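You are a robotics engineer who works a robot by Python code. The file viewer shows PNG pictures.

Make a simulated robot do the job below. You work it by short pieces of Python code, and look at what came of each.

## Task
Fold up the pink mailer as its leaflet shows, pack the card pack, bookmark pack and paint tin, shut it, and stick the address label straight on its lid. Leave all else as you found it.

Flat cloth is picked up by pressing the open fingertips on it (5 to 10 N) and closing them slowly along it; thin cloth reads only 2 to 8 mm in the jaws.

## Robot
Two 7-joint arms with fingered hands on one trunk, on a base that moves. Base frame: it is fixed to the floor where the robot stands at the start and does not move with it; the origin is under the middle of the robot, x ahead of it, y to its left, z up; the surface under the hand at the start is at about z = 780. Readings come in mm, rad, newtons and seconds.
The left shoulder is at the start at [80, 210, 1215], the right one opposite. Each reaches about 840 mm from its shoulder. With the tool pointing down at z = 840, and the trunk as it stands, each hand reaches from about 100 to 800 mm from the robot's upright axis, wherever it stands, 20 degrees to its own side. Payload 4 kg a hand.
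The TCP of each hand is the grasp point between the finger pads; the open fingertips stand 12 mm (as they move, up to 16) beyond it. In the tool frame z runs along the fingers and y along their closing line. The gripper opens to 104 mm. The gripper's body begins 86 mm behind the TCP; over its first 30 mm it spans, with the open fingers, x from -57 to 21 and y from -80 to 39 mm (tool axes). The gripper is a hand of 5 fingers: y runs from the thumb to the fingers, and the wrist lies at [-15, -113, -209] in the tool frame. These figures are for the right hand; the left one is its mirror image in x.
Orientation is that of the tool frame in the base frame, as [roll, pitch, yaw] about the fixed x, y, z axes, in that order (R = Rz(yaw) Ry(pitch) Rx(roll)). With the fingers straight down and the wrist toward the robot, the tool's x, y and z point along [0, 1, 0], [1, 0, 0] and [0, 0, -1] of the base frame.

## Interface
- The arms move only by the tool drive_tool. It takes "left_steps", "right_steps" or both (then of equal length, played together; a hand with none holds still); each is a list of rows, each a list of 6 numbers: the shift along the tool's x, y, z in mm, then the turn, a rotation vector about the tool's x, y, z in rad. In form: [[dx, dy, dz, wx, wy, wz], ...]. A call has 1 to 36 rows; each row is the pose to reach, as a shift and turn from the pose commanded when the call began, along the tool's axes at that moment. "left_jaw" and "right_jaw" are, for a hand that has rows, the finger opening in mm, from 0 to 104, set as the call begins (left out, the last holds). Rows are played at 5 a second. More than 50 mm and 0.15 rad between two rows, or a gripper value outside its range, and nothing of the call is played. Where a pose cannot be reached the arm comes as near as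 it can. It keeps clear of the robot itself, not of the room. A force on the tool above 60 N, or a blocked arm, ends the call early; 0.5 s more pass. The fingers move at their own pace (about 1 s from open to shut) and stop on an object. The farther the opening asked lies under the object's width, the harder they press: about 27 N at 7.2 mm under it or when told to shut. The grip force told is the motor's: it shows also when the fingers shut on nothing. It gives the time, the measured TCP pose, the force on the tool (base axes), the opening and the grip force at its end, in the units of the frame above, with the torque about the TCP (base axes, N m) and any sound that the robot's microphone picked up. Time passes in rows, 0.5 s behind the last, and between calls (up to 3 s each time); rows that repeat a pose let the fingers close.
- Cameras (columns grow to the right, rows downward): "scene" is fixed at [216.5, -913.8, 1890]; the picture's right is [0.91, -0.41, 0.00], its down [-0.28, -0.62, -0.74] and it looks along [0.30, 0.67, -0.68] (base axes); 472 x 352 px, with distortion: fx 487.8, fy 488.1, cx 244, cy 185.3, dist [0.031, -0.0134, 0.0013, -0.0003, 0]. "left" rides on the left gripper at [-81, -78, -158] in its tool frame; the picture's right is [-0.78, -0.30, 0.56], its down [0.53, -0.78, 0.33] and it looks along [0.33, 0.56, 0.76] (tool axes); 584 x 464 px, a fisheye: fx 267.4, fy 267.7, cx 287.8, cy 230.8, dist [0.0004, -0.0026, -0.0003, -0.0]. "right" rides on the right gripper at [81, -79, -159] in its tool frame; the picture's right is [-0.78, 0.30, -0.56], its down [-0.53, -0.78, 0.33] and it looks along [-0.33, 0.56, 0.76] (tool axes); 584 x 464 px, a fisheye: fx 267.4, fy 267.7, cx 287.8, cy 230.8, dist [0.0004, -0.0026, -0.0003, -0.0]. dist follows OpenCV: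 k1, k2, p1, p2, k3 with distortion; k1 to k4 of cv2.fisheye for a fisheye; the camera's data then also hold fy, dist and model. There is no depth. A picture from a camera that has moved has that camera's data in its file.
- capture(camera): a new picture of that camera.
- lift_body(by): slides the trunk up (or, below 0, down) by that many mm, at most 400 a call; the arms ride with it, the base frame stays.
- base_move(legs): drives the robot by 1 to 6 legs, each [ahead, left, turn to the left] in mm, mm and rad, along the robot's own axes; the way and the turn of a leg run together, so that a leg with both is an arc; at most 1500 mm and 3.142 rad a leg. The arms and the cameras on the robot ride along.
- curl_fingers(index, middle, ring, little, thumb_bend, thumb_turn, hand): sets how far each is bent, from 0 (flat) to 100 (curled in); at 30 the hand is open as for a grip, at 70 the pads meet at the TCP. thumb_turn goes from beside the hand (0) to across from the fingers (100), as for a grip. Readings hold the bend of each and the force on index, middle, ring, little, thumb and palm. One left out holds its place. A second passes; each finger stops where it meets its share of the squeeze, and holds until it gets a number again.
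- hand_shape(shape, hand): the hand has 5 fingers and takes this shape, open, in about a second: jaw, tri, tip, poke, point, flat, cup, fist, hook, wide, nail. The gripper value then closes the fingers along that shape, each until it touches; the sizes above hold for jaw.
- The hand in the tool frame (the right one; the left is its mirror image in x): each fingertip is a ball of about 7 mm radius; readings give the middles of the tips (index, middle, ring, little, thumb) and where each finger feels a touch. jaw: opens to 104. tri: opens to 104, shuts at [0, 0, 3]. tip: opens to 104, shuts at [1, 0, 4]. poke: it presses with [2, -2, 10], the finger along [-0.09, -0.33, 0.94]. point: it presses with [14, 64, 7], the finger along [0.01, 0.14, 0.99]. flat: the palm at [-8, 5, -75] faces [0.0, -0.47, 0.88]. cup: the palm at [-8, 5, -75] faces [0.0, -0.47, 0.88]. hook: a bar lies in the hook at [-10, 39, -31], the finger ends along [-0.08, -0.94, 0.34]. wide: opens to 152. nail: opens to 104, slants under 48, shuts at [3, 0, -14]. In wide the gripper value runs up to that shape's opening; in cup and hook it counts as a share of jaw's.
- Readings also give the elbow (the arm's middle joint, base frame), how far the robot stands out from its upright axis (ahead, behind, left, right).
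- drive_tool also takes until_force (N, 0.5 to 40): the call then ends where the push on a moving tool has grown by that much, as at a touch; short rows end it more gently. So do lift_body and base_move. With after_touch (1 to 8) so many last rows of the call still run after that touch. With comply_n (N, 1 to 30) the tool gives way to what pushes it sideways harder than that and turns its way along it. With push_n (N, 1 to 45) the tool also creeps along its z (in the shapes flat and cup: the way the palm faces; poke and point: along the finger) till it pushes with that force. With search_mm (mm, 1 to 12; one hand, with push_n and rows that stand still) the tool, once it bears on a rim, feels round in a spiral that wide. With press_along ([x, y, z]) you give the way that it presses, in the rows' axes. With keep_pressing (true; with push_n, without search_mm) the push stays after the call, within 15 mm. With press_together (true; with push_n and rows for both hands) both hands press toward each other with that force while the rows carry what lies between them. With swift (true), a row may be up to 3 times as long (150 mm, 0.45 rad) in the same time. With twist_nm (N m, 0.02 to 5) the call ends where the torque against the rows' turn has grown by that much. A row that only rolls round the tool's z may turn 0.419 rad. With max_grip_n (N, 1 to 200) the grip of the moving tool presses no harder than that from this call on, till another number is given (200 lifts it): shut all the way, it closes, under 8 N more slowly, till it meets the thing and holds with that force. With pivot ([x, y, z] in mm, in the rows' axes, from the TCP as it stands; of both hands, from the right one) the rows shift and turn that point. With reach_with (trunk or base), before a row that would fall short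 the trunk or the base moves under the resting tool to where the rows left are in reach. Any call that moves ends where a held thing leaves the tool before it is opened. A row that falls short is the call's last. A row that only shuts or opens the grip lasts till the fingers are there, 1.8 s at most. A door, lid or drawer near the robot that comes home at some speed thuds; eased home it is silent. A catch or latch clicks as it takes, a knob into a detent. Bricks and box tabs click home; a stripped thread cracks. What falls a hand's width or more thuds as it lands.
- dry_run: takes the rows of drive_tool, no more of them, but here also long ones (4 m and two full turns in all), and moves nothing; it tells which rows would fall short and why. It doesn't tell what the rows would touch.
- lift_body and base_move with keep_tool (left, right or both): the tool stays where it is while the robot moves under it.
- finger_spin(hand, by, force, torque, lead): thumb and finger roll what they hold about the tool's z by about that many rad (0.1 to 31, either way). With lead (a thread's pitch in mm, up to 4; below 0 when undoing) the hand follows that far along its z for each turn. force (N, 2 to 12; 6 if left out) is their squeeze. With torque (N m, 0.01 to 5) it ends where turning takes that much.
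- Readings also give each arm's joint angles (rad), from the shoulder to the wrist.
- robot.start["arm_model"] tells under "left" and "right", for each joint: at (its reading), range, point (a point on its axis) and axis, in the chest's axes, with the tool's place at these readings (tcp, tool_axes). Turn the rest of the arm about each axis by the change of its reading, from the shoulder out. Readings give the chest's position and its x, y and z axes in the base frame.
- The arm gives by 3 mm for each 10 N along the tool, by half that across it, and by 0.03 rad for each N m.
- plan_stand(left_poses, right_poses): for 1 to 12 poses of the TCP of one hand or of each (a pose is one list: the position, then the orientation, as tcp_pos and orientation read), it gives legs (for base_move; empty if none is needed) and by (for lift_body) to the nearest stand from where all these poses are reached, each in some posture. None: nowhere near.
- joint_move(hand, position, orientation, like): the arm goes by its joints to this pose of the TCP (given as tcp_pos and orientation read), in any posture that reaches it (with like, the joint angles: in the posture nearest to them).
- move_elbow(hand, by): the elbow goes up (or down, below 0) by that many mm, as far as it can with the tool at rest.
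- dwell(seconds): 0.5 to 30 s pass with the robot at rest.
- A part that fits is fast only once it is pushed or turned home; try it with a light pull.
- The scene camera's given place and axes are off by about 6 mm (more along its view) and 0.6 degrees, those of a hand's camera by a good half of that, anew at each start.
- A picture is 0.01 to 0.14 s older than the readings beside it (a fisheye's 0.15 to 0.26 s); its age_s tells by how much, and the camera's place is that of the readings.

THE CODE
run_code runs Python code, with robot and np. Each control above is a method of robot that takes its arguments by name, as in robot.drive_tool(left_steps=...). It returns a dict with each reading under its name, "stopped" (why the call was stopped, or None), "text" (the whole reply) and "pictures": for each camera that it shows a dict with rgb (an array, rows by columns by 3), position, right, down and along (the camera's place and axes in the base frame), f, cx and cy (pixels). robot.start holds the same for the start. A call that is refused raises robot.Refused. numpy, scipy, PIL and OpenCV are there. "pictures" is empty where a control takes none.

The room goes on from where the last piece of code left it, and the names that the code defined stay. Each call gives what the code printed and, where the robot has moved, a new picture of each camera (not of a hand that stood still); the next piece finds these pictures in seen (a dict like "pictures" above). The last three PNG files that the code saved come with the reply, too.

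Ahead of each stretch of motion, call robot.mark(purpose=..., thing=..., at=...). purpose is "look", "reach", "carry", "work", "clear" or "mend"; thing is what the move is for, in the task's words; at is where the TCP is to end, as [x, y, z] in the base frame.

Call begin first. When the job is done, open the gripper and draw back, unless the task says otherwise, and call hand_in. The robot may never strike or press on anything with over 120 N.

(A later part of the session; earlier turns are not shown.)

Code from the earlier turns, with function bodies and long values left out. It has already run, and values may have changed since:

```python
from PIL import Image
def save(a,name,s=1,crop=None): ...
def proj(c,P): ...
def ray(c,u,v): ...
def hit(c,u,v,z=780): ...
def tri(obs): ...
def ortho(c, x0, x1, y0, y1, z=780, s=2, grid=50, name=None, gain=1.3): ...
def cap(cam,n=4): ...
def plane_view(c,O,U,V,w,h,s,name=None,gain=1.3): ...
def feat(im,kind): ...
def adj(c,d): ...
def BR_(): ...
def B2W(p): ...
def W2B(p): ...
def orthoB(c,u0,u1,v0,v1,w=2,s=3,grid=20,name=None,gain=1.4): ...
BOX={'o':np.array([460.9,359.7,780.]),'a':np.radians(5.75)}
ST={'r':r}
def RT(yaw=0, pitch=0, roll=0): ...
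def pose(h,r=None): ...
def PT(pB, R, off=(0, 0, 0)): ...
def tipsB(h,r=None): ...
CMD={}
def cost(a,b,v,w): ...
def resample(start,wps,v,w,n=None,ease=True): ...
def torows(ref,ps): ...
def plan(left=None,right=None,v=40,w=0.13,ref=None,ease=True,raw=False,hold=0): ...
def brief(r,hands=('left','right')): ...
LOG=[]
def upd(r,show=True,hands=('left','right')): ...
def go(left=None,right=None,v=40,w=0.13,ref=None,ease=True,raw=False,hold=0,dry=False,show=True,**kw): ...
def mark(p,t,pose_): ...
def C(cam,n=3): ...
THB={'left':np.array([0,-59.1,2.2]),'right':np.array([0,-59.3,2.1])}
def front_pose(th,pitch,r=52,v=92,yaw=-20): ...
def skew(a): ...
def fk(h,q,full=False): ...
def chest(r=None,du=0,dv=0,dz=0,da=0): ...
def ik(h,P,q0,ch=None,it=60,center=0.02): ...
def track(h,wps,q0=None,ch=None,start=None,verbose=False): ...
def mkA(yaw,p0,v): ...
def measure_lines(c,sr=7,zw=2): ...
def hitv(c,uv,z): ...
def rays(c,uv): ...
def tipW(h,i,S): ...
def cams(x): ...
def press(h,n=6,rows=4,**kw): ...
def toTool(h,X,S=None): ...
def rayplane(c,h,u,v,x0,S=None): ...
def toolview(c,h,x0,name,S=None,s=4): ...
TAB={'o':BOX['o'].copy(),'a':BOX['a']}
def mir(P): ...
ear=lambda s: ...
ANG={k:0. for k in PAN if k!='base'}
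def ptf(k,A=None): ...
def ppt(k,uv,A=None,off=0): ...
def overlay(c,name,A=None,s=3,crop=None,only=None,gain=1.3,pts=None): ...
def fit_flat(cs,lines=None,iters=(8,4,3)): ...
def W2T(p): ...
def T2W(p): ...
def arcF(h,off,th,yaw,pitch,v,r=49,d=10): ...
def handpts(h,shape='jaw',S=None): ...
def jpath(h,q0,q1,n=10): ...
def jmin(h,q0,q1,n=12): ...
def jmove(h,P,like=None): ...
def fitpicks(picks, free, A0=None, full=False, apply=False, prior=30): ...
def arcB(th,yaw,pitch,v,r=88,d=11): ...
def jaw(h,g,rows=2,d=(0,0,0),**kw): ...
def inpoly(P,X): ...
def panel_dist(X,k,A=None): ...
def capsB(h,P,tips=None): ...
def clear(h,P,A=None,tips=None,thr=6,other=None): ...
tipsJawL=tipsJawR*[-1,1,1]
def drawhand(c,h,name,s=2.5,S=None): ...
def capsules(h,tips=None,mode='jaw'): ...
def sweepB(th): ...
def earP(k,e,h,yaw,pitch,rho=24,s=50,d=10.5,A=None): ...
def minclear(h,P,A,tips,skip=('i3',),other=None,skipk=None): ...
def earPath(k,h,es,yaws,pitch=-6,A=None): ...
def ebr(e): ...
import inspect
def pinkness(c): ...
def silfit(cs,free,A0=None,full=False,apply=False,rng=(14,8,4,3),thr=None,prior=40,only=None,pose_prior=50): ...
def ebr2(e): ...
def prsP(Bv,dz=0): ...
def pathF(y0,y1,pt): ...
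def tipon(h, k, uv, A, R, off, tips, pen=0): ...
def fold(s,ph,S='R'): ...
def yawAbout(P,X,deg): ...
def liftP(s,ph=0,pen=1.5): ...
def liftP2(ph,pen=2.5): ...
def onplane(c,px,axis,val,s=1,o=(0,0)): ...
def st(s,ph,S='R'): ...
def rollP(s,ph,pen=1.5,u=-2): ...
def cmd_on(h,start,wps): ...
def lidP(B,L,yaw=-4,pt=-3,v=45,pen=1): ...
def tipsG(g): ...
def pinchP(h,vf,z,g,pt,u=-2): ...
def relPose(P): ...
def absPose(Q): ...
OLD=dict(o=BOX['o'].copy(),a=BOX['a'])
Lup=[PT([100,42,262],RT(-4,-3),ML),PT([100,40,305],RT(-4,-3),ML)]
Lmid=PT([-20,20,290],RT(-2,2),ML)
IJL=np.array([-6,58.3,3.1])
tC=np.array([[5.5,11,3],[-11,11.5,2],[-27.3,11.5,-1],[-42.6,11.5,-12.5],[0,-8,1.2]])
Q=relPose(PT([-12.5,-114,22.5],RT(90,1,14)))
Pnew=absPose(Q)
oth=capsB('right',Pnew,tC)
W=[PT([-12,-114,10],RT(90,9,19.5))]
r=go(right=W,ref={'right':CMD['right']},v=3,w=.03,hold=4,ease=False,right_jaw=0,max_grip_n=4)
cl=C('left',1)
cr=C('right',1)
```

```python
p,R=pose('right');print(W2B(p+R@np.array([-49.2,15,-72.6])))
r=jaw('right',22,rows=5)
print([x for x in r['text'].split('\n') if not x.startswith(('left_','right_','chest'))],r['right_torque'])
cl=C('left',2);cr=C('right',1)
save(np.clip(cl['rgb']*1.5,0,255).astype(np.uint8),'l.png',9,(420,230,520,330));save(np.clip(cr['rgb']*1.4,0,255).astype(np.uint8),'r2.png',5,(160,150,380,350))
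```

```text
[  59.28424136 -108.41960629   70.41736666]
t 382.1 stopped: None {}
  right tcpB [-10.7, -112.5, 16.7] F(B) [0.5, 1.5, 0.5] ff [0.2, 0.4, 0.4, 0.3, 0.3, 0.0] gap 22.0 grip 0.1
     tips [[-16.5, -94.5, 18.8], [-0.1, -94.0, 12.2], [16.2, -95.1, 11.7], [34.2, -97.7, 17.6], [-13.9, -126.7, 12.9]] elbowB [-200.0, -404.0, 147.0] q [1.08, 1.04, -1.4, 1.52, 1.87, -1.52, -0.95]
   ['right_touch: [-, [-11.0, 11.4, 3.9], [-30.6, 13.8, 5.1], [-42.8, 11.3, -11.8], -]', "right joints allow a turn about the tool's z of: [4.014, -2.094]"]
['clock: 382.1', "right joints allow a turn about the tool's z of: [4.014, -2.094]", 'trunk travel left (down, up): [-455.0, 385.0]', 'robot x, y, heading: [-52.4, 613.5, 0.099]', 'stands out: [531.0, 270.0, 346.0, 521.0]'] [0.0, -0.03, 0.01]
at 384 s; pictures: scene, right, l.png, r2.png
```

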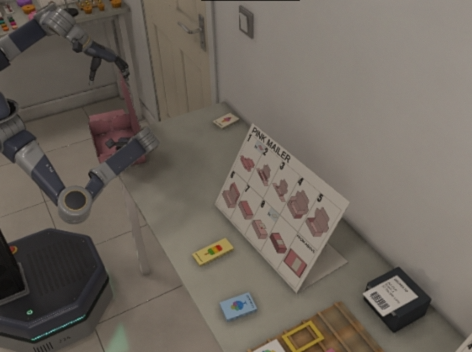

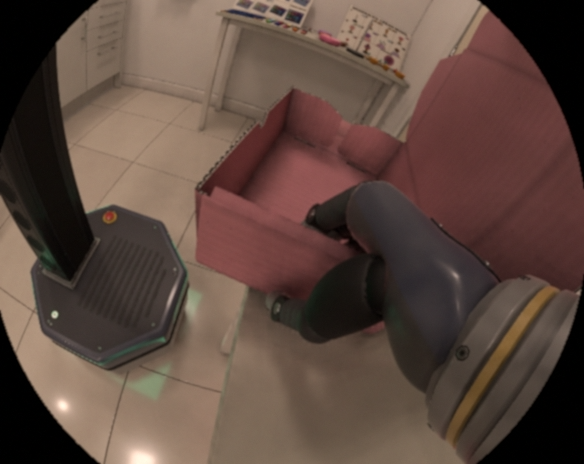

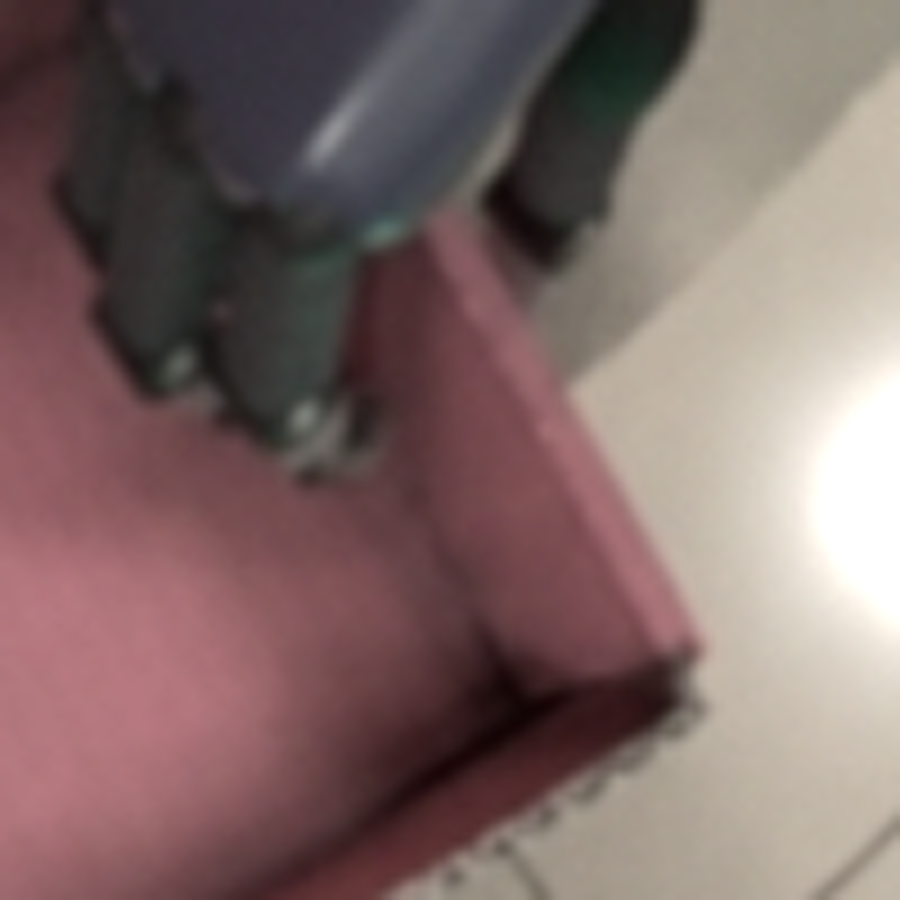

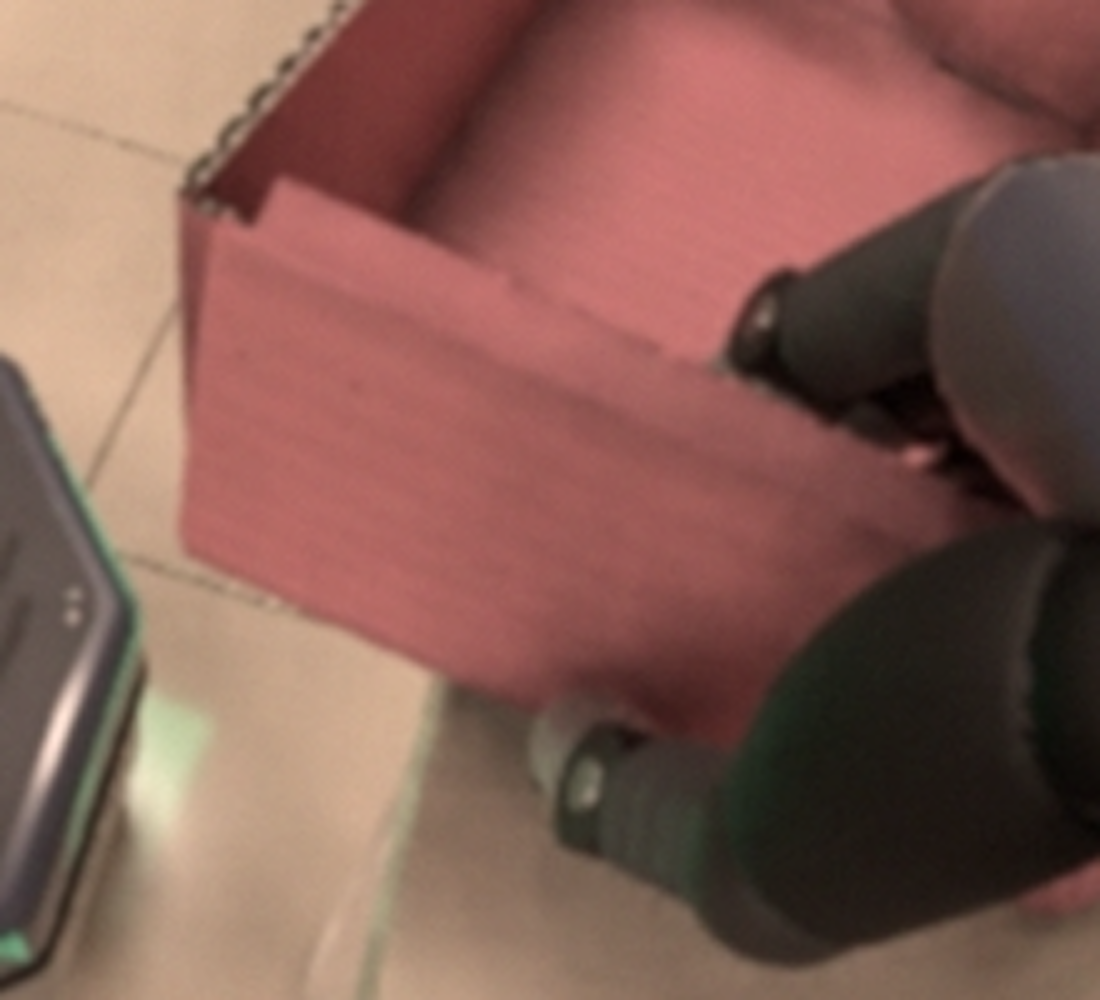

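```python
Pp=PT([-10.7,-112.5,21],RT(90,4,16))
mark('carry','mailer',Pp)
r=go(right=[Pp],v=3,w=.04,hold=5,ease=False,right_jaw=0,max_grip_n=200)
Q=relPose(CMD['right'])
BOX['o']=T2W([-13,197,0]);BOX['a']=TAB['a']
Pnew=absPose(Q)
Lpre=[Lmid,PT([-105,-40,170],RT(0,10,-10),IJL),PT([-125,-65,85],RT(0,18,-10),IJL)]
r=go(left=Lup,v=25,show=False)
mark('carry','mailer',Pnew)
r=go(left=Lpre,right=[Pnew],ref={'right':CMD['right']},v=26,w=.1)
cl=C('left',2);cr=C('right',2)
ANG.update(rR=85,iR=95,F=84,B=89,L=0)
A,_,_=silfit([cl,cr],['B','L','F'],only=['base','T','fL','fR','sL','iL','L','F','sR'],prior=8)
overlay(cl,'l.png',A,s=2);overlay(cr,'r.png',A,s=2)
```

```text
t 386.1 stopped: None {}
  right tcpB [-11.2, -114.6, 16.1] F(B) [-0.2, -2.5, 10.1] ff [9.7, 6.5, 6.7, 0.1, 21.7, 0.0] gap 9.7 grip 26.9
     tips [[-16.2, -103.6, 16.2], [-1.3, -106.4, 12.2], [15.3, -98.8, 11.5], [33.4, -105.9, 15.4], [-13.5, -122.7, 14.0]] elbowB [-189.0, -405.0, 155.0] q [1.04, 1.09, -1.42, 1.55, 1.82, -1.52, -0.9]
   ['right_touch: [[5.2, 5.0, 1.7], [-9.7, 4.0, 2.1], [-31.3, 14.8, 6.0], -, [1.6, -3.3, 1.7]]', "right joints allow a turn about the tool's z of: [4.014, -2.269]"]
t 391.2 stopped: None {}
  left tcpB [-159.4, -24.3, 173.9] F(B) [-0.5, 0.3, 0.1] ff [0.1, 0.0, 0.0, 0.0, 0.0, 0.0] gap 95.1 grip 0.1
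     tips [[-100.7, -29.7, 183.1], [-100.8, -14.5, 177.6], [-100.8, 2.6, 179.7], [-105.9, 21.6, 195.4], [-218.7, -25.2, 163.7]] elbowB [-104.0, 246.0, 379.0] q [-0.33, 1.84, -1.53, 1.91, 1.09, -1.9, 2.18]
  right tcpB [-28.3, -96.7, 16.9] F(B) [-2.8, 2.5, 10.7] ff [9.1, 9.0, 14.5, 0.1, 20.0, 0.0] gap 9.7 grip 27.1
     tips [[-34.5, -86.9, 16.1], [-18.6, -87.1, 12.5], [-1.4, -81.5, 10.6], [17.3, -87.8, 16.2], [-30.1, -104.3, 15.9]] elbowB [-240.0, -329.0, 175.0] q [0.94, 1.16, -1.36, 1.3, 1.89, -1.62, -1.09]
   ["left hand out of reach, approached as far as the arm can: row 12 (row 12: the arm would meet the robot's body; short by 6.0 mm and 0.017 rad)", 'right_touch: [[6.0, 5.8, 2.5], [-11.1, 4.1, 1.0], [-30.1, 14.0, 7.0], -, [-1.0, -3.9, 2.4]]', "left joints allow a turn about the tool's z of: [4.189, 0.0]", "right joints allow a turn about the tool's z of: [4.189, -1.745]"]
pose [-12.5  16.   -4.2] {'B': 75.4, 'L': 21.5, 'F': 88.5} rms 0.23 {'base': 23, 'T': 7, 'fL': 17, 'iL': 7, 'F': 37, 'sR': 8}
at 393 s; pictures: scene, right, left, l.png, r.png
```

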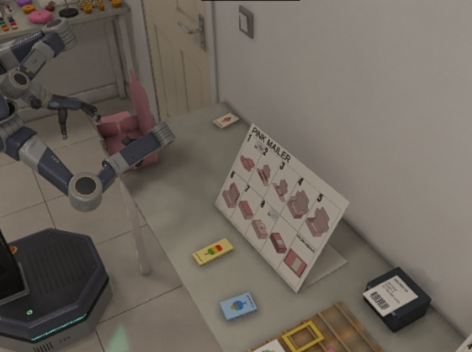

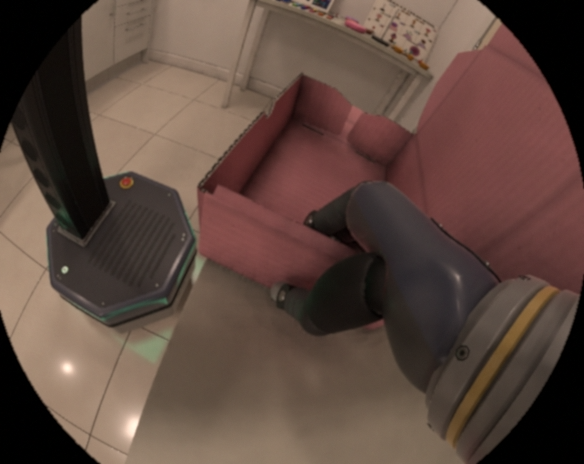

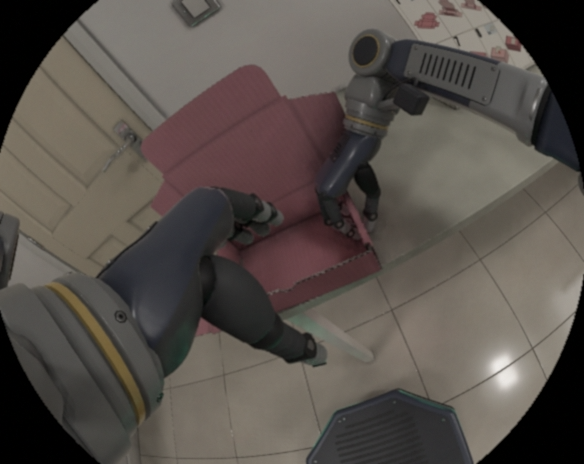

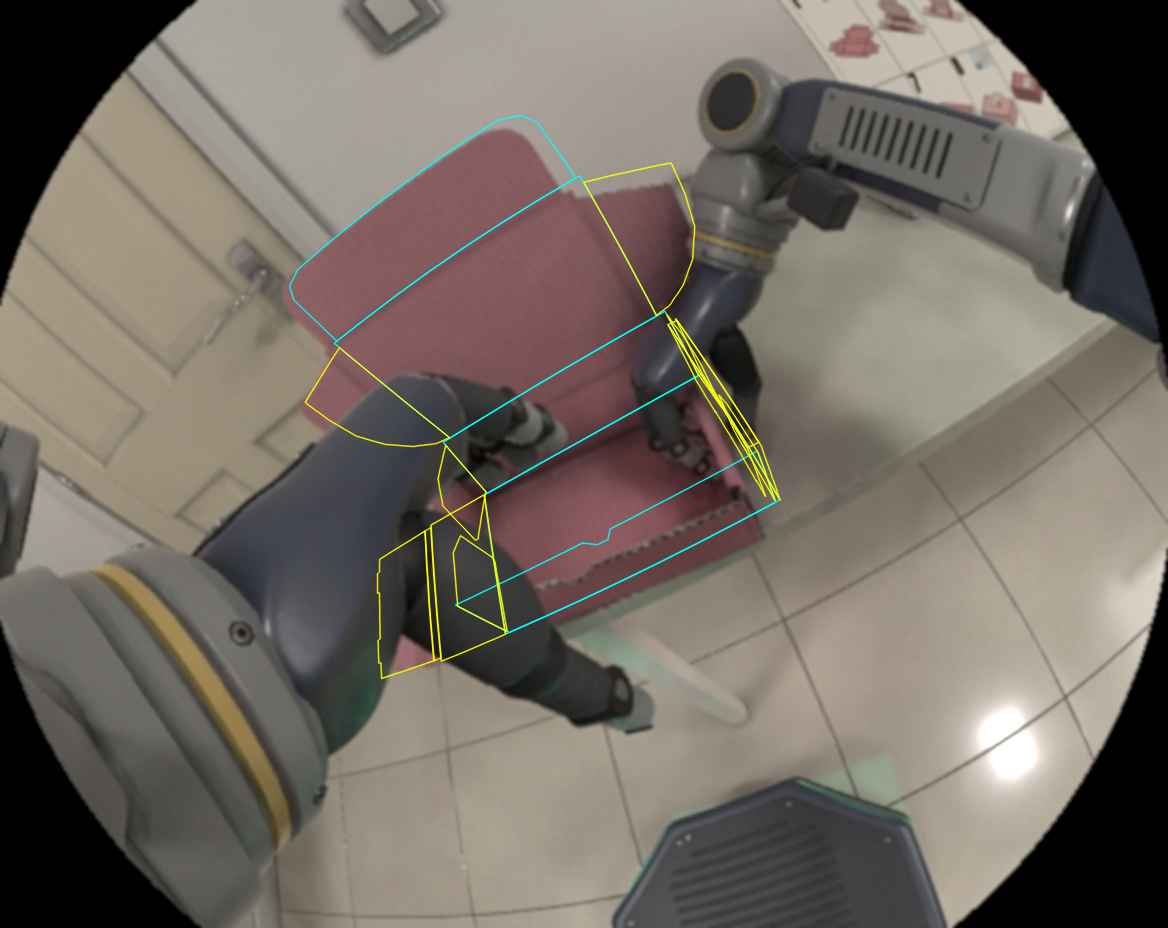

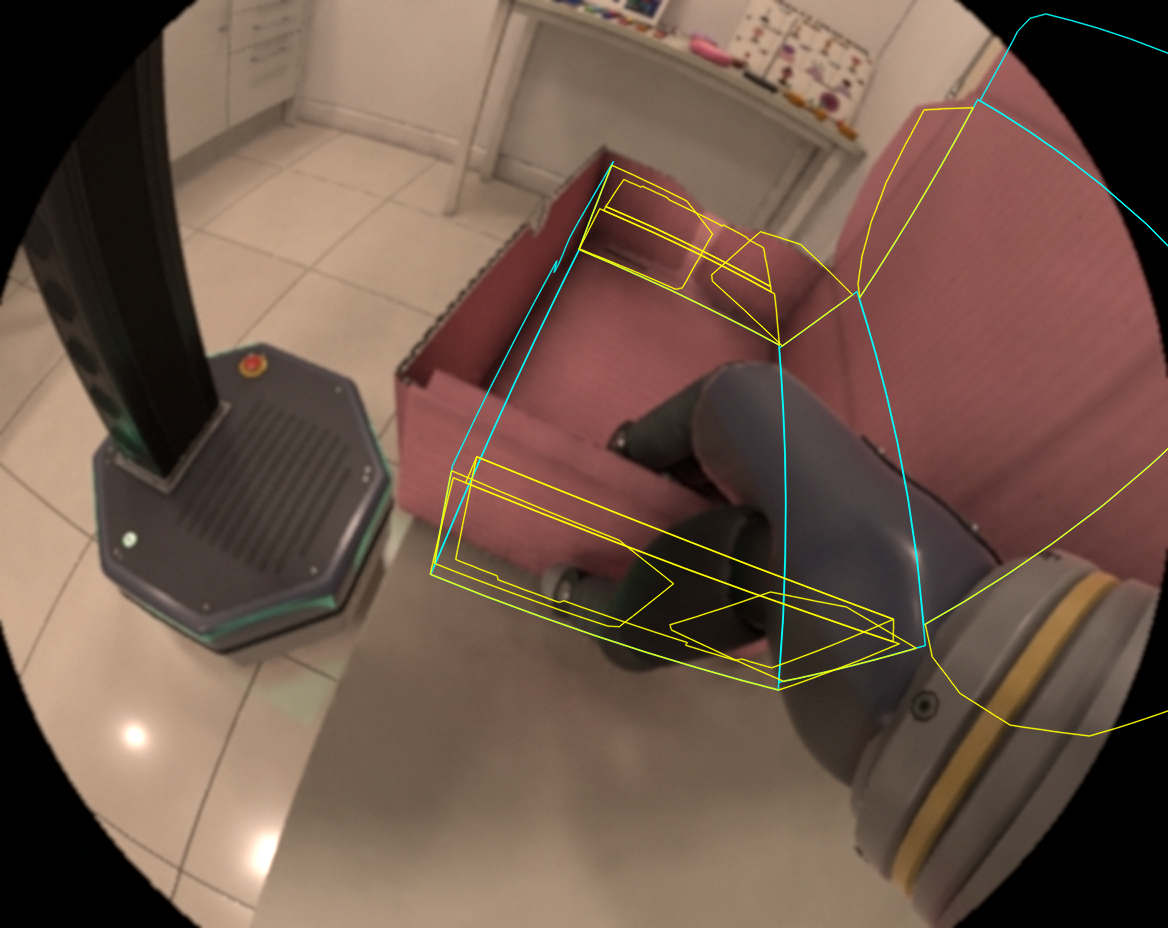

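```python
def boxFromHand(h,Q):
    p,R=pose(h);M=R@Q[1].T;BOX['a']=np.arctan2(M[1,0],M[0,0]);o=p-BR_()@Q[0];BOX['o']=np.array([o[0],o[1],780.5])
Qm=(np.array([-11.2,-114.6,16.1]),Q[1])
boxFromHand('right',Qm);print(W2T(BOX['o']),np.degrees(BOX['a']))
cl=C('left',3);cr=C('right',2)
ANG.update(F=84,B=85,L=0)
A,_,_=silfit([cl,cr],['B','L','F'],only=['base','T','fL','fR','sL','iL','L','F','sR'],prior=8,apply=True)
print(W2T(BOX['o']),np.degrees(BOX['a']))
overlay(cl,'l.png',A,s=8,crop=(300,170,410,290));overlay(cr,'r.png',A,s=2);save(np.clip(cl['rgb']*1.6,0,255).astype(np.uint8),'l2.png',8,(300,170,410,290))
```

```text
[-27.01890009 214.59143777   0.        ] 4.281346074426478
pose [ 2.5 -1.9 -2.7] {'B': 89.1, 'L': -0.1, 'F': 88.8} rms 0.27 {'base': 10, 'T': 11, 'fL': 35, 'iL': 8, 'F': 48, 'L': 1, 'sR': 10}
[-24.55848003 212.63607685   0.        ] 1.5348215440939854
at 397 s; pictures: l.png, r.png, l2.png
```

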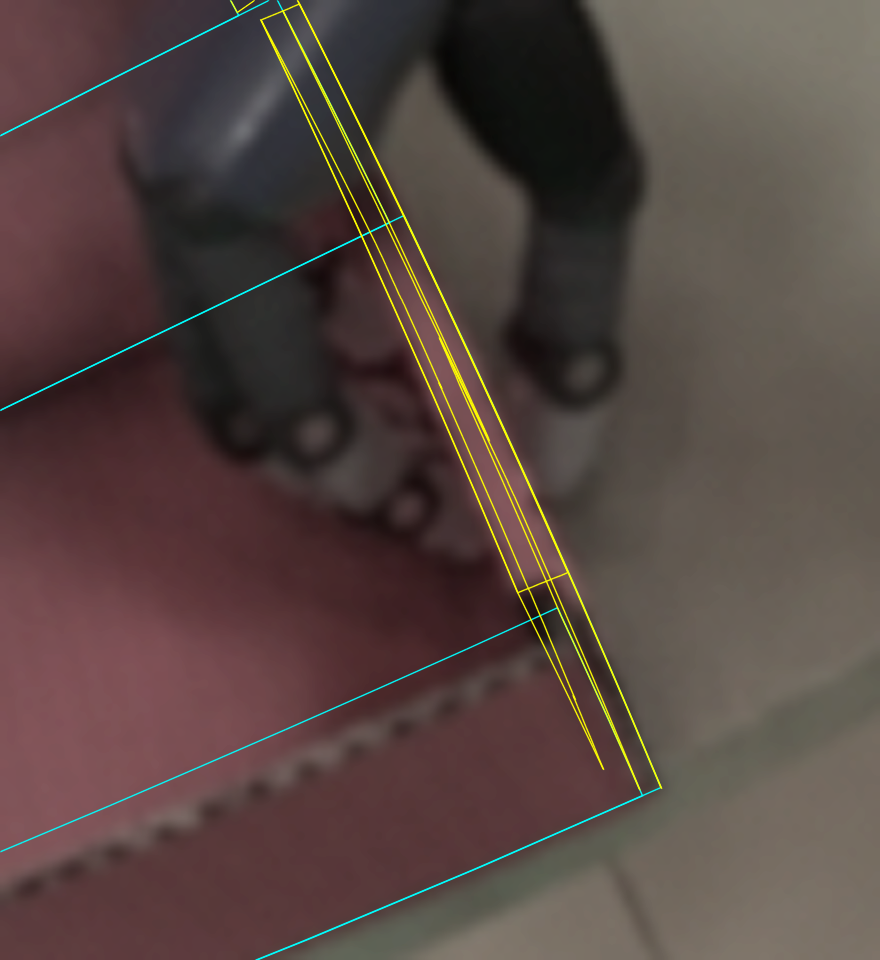

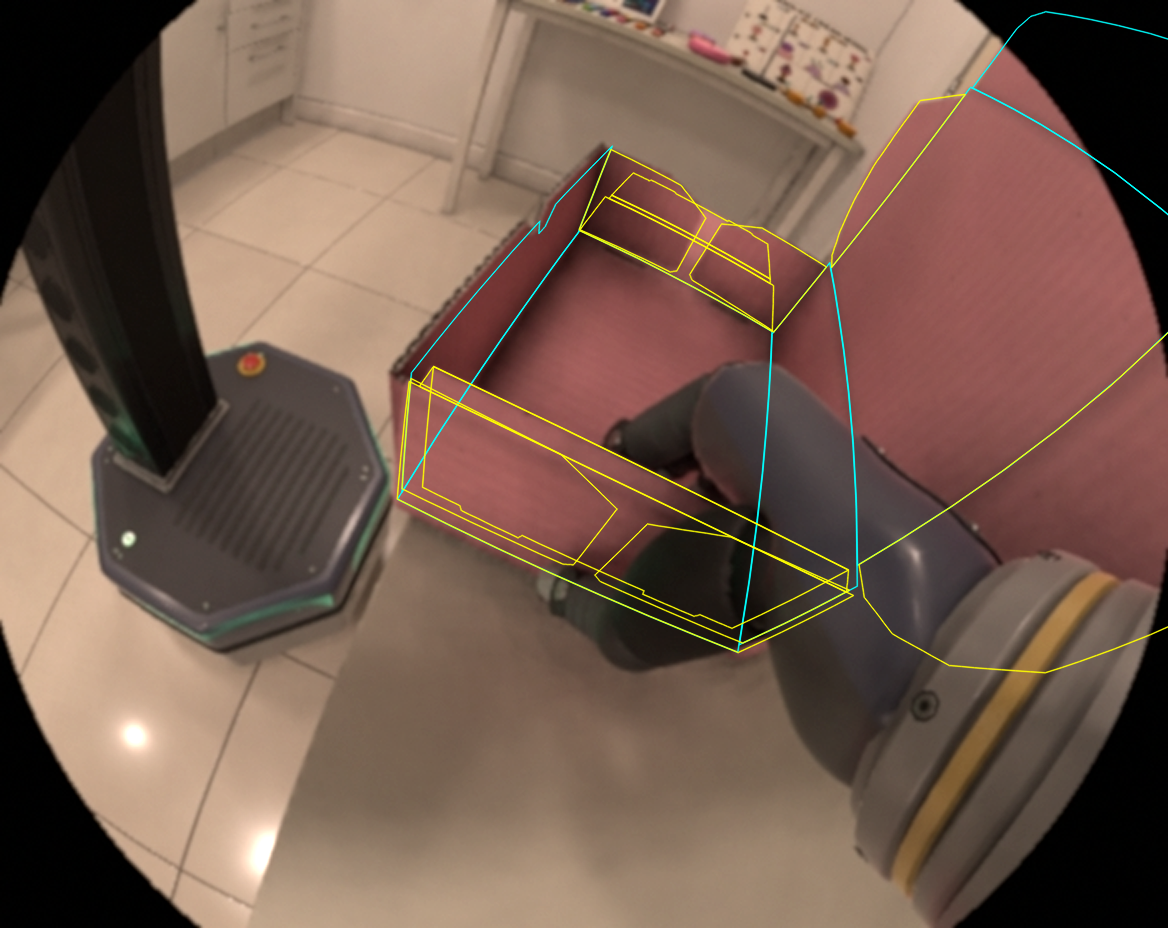

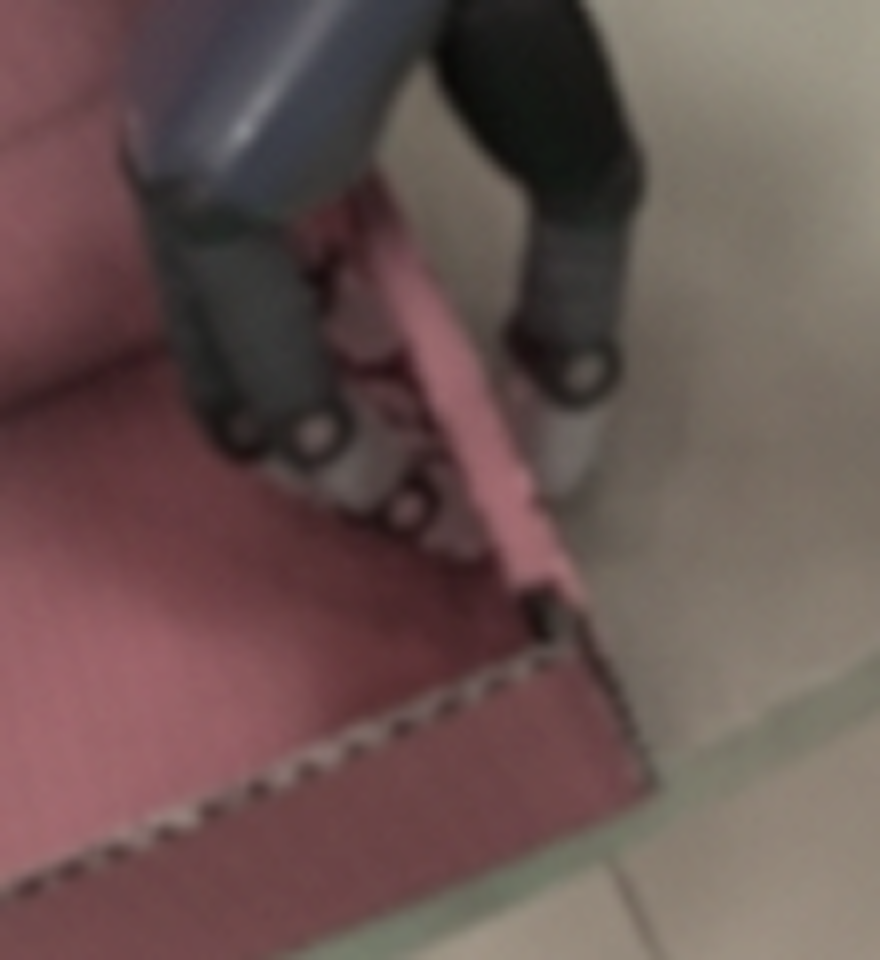

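```python
import os,glob
print(sorted([(round(os.path.getmtime(f)%100000),f) for f in glob.glob('*.png')]))
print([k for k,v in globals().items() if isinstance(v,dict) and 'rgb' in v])
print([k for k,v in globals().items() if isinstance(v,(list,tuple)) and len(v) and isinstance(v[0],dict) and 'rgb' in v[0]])
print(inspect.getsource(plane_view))
print(set(k for l in LOG for k in l if not k.startswith(('left_','right_'))))
```

```text
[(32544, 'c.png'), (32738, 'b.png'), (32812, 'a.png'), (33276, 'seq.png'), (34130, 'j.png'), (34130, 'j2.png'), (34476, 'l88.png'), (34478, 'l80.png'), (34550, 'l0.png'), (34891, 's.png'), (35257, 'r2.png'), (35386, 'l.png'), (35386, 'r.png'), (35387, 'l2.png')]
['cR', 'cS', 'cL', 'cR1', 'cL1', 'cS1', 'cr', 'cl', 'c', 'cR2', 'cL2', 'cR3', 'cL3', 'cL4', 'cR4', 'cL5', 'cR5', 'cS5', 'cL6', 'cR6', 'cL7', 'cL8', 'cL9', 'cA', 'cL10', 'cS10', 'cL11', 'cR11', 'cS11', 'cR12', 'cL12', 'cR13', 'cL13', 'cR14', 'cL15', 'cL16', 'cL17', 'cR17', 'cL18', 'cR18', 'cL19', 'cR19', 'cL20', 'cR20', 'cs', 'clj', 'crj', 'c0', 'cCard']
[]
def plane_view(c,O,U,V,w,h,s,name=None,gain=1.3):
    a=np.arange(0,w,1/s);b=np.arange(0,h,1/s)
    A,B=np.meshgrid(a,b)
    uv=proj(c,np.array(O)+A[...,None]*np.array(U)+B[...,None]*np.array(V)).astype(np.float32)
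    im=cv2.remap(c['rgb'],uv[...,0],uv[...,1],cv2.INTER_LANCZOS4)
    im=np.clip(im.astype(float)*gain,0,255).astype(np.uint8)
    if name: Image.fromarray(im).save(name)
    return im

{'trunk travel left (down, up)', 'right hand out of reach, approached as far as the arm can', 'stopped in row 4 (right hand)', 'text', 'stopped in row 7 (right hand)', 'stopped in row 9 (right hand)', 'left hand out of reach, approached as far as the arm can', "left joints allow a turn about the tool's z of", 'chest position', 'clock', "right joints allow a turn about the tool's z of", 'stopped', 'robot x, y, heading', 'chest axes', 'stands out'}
at 397 s; pictures: none, as the robot has not moved
```

```python
O0=np.array([592,168,780.]);O1=np.array([665,-252,780.]);U=(O1-O0)/np.linalg.norm(O1-O0);nrm=np.array([-U[1],U[0],0]);lean=np.radians(20);V=-(np.cos(lean)*np.array([0,0,1])+np.sin(lean)*nrm)
ctr=O0+U*380-V*190
names=[k for k,v in globals().items() if isinstance(v,dict) and 'rgb' in v]
best=[]
for n in names:
    c_=globals()[n];uv=proj(c_,ctr);d=np.linalg.norm(np.array(c_['position'])-ctr);al=(ctr-np.array(c_['position']))@np.array(c_['along'])/d
    if al>.3 and 0<uv[0]<c_['rgb'].shape[1] and 0<uv[1]<c_['rgb'].shape[0]: best.append((round(d/c_['f'],2),n,uv.round()))
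print(sorted(best)[:8])
ims=[]
for _,n,_ in sorted(best)[:2]:
    ims.append(plane_view(globals()[n],O0-V*290-U*20,U,V,470,300,3))
Image.fromarray(ims[0]).save('a.png');Image.fromarray(ims[1]).save('b.png')
```

```text
[(np.float64(1.21), 'cR', array([314., 209.])), (np.float64(2.12), 'cR1', array([449., 339.])), (np.float64(2.49), 'cL10', array([120.,  71.])), (np.float64(2.49), 'cL11', array([118.,  75.])), (np.float64(2.51), 'cA', array([115.,  78.])), (np.float64(2.56), 'cL7', array([115.,  84.])), (np.float64(2.57), 'cL6', array([117.,  89.])), (np.float64(2.57), 'cL8', array([116.,  84.]))]
at 397 s; pictures: a.png, b.png
```

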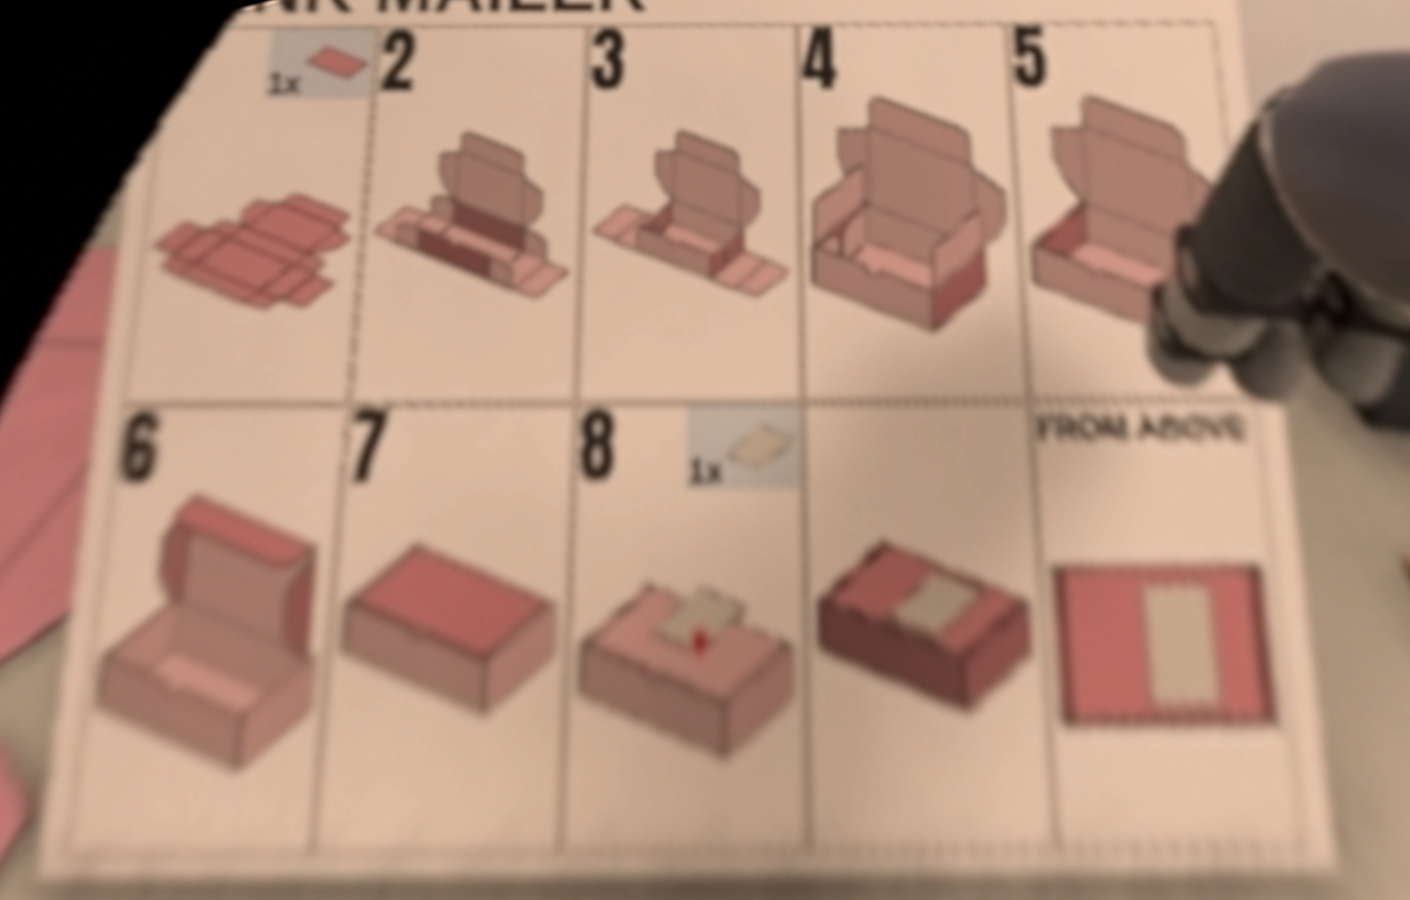

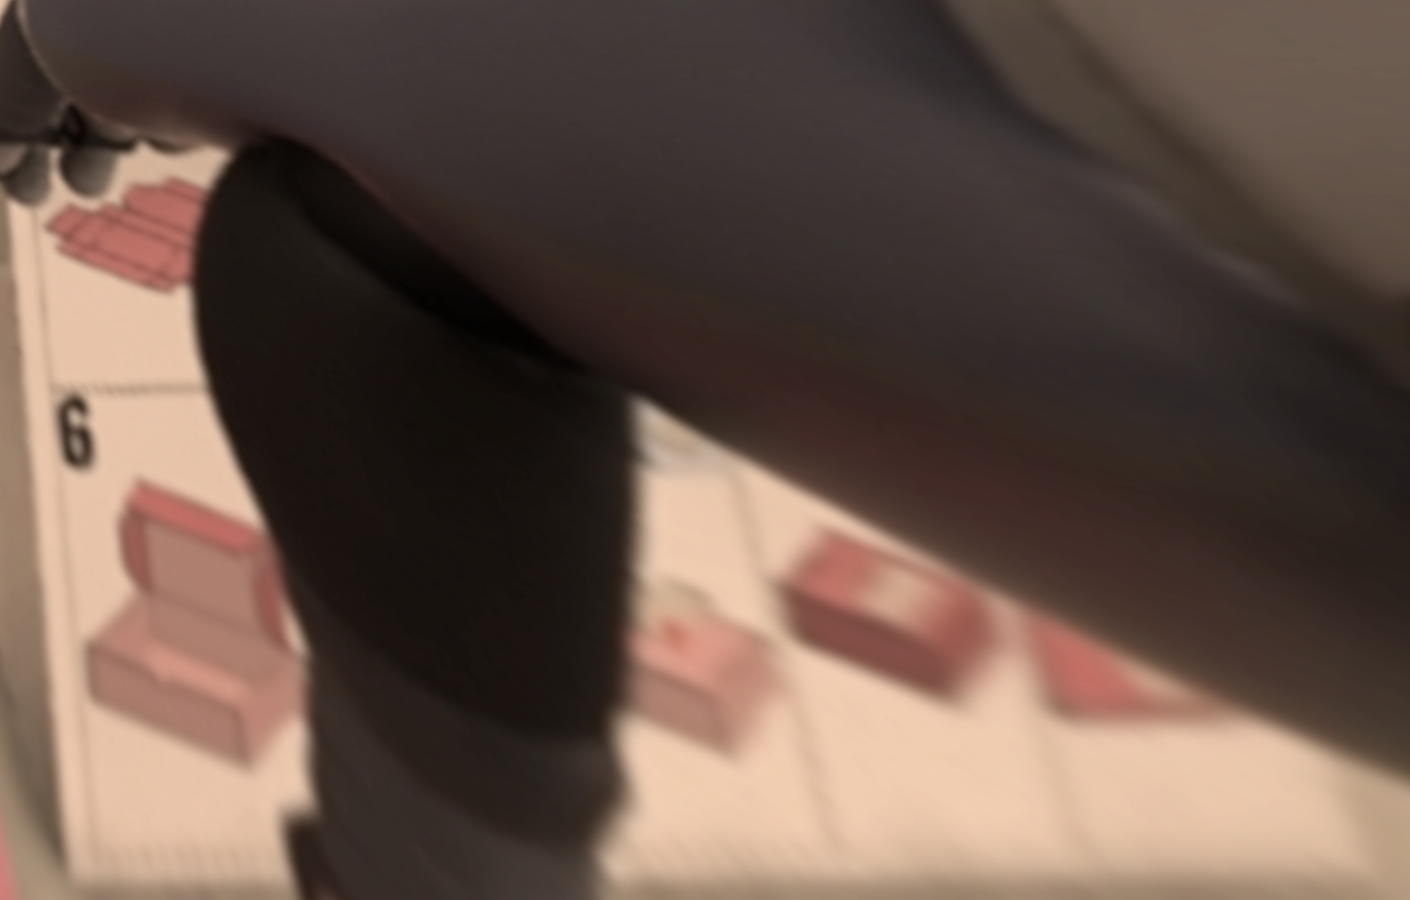

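```python
ANG.update(F=81)
oth=capsB('right',pose('right'),None);print(tipsB('right').round(),W2B(np.array(ST['r']['chest position'])))
res=[]
for yaw in (-15,-30,-45):
    for pt in (-5,10):
        for ro in (-8,-22):
            Sp=PT([-54,-111,78],RT(yaw,pt,ro),IJL);Su=PT([-60,-100,100],RT(yaw,pt,ro),IJL)
            c_=clear('left',Sp,{'F':90,'rR':90,'iR':90},tipsJawL,thr=4,other=oth);c_={k:v for k,v in c_.items() if not k.endswith(':i3')}
            d=robot.dry_run(left_steps=torows(pose('left'),[PT([-100,0,110],RT(-30,5,-8),IJL),Su,Sp]))
            print(yaw,pt,ro,c_,d['text'][:140].split('\n')[0])
```

```text
[[ -15. -104.   16.]
 [   1. -103.   12.]
 [  17.  -96.   11.]
 [  36. -101.   16.]
 [ -10. -121.   16.]] [-458.28756531   61.07690635  299.5       ]
-15 -5 -8 {'hand:r2-palm': 17} every row is in reach
-15 -5 -22 {'hand:m2-palm': 15, 'iR:m3': 2} every row is in reach
-15 10 -8 {'hand:r2-palm': 22} every row is in reach
-15 10 -22 {'hand:m2-palm': 22, 'iR:m3': 2} every row is in reach
-30 -5 -8 {'hand:r2-palm': 7, 'iR:m3': 3} every row is in reach
-30 -5 -22 {'hand:r2-palm': 6, 'iR:m3': 0, 'rR:m3': 3} every row is in reach
-30 10 -8 {'hand:r2-palm': 12, 'iR:m3': 3} every row is in reach
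-30 10 -22 {'hand:r2-i1': 12, 'iR:m3': 0, 'rR:m3': 3} every row is in reach
-45 -5 -8 {'hand:r2-palm': 0, 'iR:m3': 1, 'rR:m3': 2} every row is in reach
-45 -5 -22 {'hand:r2-palm': -5, 'iR:m3': -2, 'rR:m3': 0} every row is in reach
-45 10 -8 {'hand:r2-palm': 4, 'iR:m3': 1, 'rR:m3': 2} every row is in reach
-45 10 -22 {'hand:r2-palm': 3, 'iR:m3': -2, 'rR:m3': 1} every row is in reach
at 402 s; pictures: scene
```

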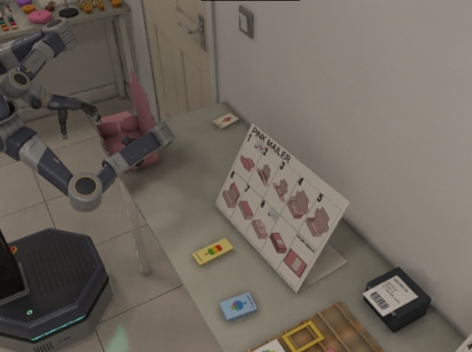

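```python
Rf=RT(-18,18,-6)
Pa,d1,n1=tipon('left','F',(-74.4-54,-55),{'F':81},Rf,IJL,tipsJawL,-8)
Pb,d2,n2=tipon('left','F',(-74.4-54,-55),{'F':91},Rf,IJL,tipsJawL,3)
Pb=(Pb[0]+BR_()@[2,0,0],Pb[1])
print(d1,n1,W2B(Pa[0]+Rf@IJL).round(),d2,n2,W2B(Pb[0]+Rf@IJL).round(),clear('left',Pb,{'F':91},tipsJawL,thr=6,other=oth))
pre=[(Pa[0]+BR_()@[-6,8,45],Rf),Pa]
print([minclear('left',P,ANG,tipsJawL,other=oth) for P in resample(pose('left'),pre,20,.15)])
d=go(left=pre+[Pb],dry=True)
if 'every row' in d['text']:
    mark('work','mailer front wall',Pb)
    r=go(left=pre,v=25,w=.1,show=False)
    r=go(left=[Pb],ref={'left':CMD['left']},v=5,hold=1)
    print([x for x in r['text'].split('\n') if not x.startswith(('left_','right_','chest'))])
    cl=C('left',1);cr=C('right',1)
    overlay(cl,'l.png',{'F':90},s=2);overlay(cr,'r.png',{'F':90},s=4,crop=(160,60,400,330))
```

```text
34.3 r2 [-117.  -55.   50.] 18.6 r3 [-90. -55.  57.] {'F:l3': 1, 'F:m2': -3, 'F:m3': -2, 'F:r2': -4, 'F:r3': -5}
[(95, 'hand'), (81, 'F:m3'), (66, 'F:m3'), (52, 'F:r3'), (39, 'F:r3'), (29, 'F:r3'), (17, 'F:r3'), (11, 'F:r2'), (8, 'F:r2')]
6 rows: left hand would fall short: row 1, 2, 3, 4 (row 1: the arm would meet the robot's body; short by 14.0 mm and 0.052 rad; another posture of the arm reaches the last pose; with reach_with the robot looks for a place from which the rows are in reach)
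left fingertips at the last pose, as now bent (base frame): [[325.0, 509.0, 840.0], [331.0, 524.0, 837.0], [334.0, 541.0, 839.0], [332.0, 560.0, 854.0], [217.0, 543.0, 804.0]]
at 404 s; pictures: scene
```

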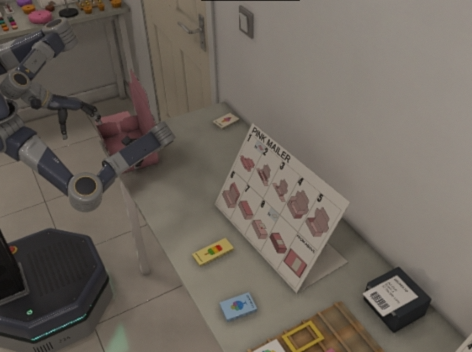

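```python
TL=THB['left'];Rf=RT(-22,4,-4)
Pa,d1,n1=tipon('left','F',(-74.4-50,25),{'F':81},Rf,TL,tipsJawL,-12)
Pb,d2,n2=tipon('left','F',(-74.4-50,25),{'F':91},Rf,TL,tipsJawL,1)
print(d1,n1,W2B(Pa[0]+Rf@TL).round(),d2,n2,W2B(Pb[0]+Rf@TL).round(),clear('left',Pb,{'F':91},tipsJawL,thr=9,other=oth))
pre=[(Pa[0]+BR_()@[-10,0,60],Rf),Pa]
print([minclear('left',P,ANG,tipsJawL,other=oth) for P in resample(pose('left'),pre,20,.15)])
d=go(left=pre+[Pb],dry=True)
if 'every row' in d['text']:
    mark('work','mailer front wall',Pb)
    r=go(left=pre,v=25,w=.1,show=False)
    r=go(left=[Pb],ref={'left':CMD['left']},v=5,hold=1)
    print([x for x in r['text'].split('\n') if not x.startswith(('left_','right_','chest'))])
    cl=C('left',1);cr=C('right',1)
    overlay(cl,'l.png',{'F':90},s=2);overlay(cr,'r.png',{'F':90},s=4,crop=(160,60,400,330))
```

```text
27.0 t2 [-109.   25.   47.] 9.7 t2 [-83.  25.  52.] {'F:t2': -1, 'F:t3': -1}
[(91, 'hand'), (76, 'hand'), (63, 'hand'), (52, 'hand'), (44, 'hand'), (40, 'hand'), (33, 'F:t3'), (20, 'F:t3'), (16, 'F:t2'), (12, 'F:t2')]
7 rows: every row is in reach
left fingertips at the last pose, as now bent (base frame): [[438.0, 543.0, 843.0], [444.0, 558.0, 840.0], [450.0, 574.0, 843.0], [453.0, 592.0, 861.0], [329.0, 590.0, 836.0]]
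t 411.5 stopped: None {}
  left tcpB [-28.7, 4.4, 61.6] F(B) [-3.1, 1.0, -0.9] ff [0.0, 0.0, 0.0, 0.1, 2.6, 0.0] gap 95.8 grip 0.0
     tips [[24.4, -22.7, 64.9], [29.6, -7.9, 60.7], [36.0, 7.8, 64.3], [39.0, 25.4, 82.0], [-85.7, 27.9, 55.7]] elbowB [-110.0, 372.0, 313.0] q [0.18, 1.62, -1.74, 1.86, 0.85, -1.15, 1.46]
   ['left_touch: [-, -, -, -, [1.7, -51.0, -11.0]]', 'right_touch: [[7.1, 7.7, 3.1], [-8.5, 5.6, 1.3], [-29.6, 11.3, 7.4], -, [1.1, -3.1, 2.3]]', "left joints allow a turn about the tool's z of: [0.698, -2.094]"]
['clock: 411.5', "left joints allow a turn about the tool's z of: [0.698, -2.094]", 'trunk travel left (down, up): [-455.0, 385.0]', 'robot x, y, heading: [-52.4, 613.5, 0.099]', 'stands out: [555.0, 270.0, 343.0, 515.0]']
at 412 s; pictures: scene, left, l.png, r.png
```

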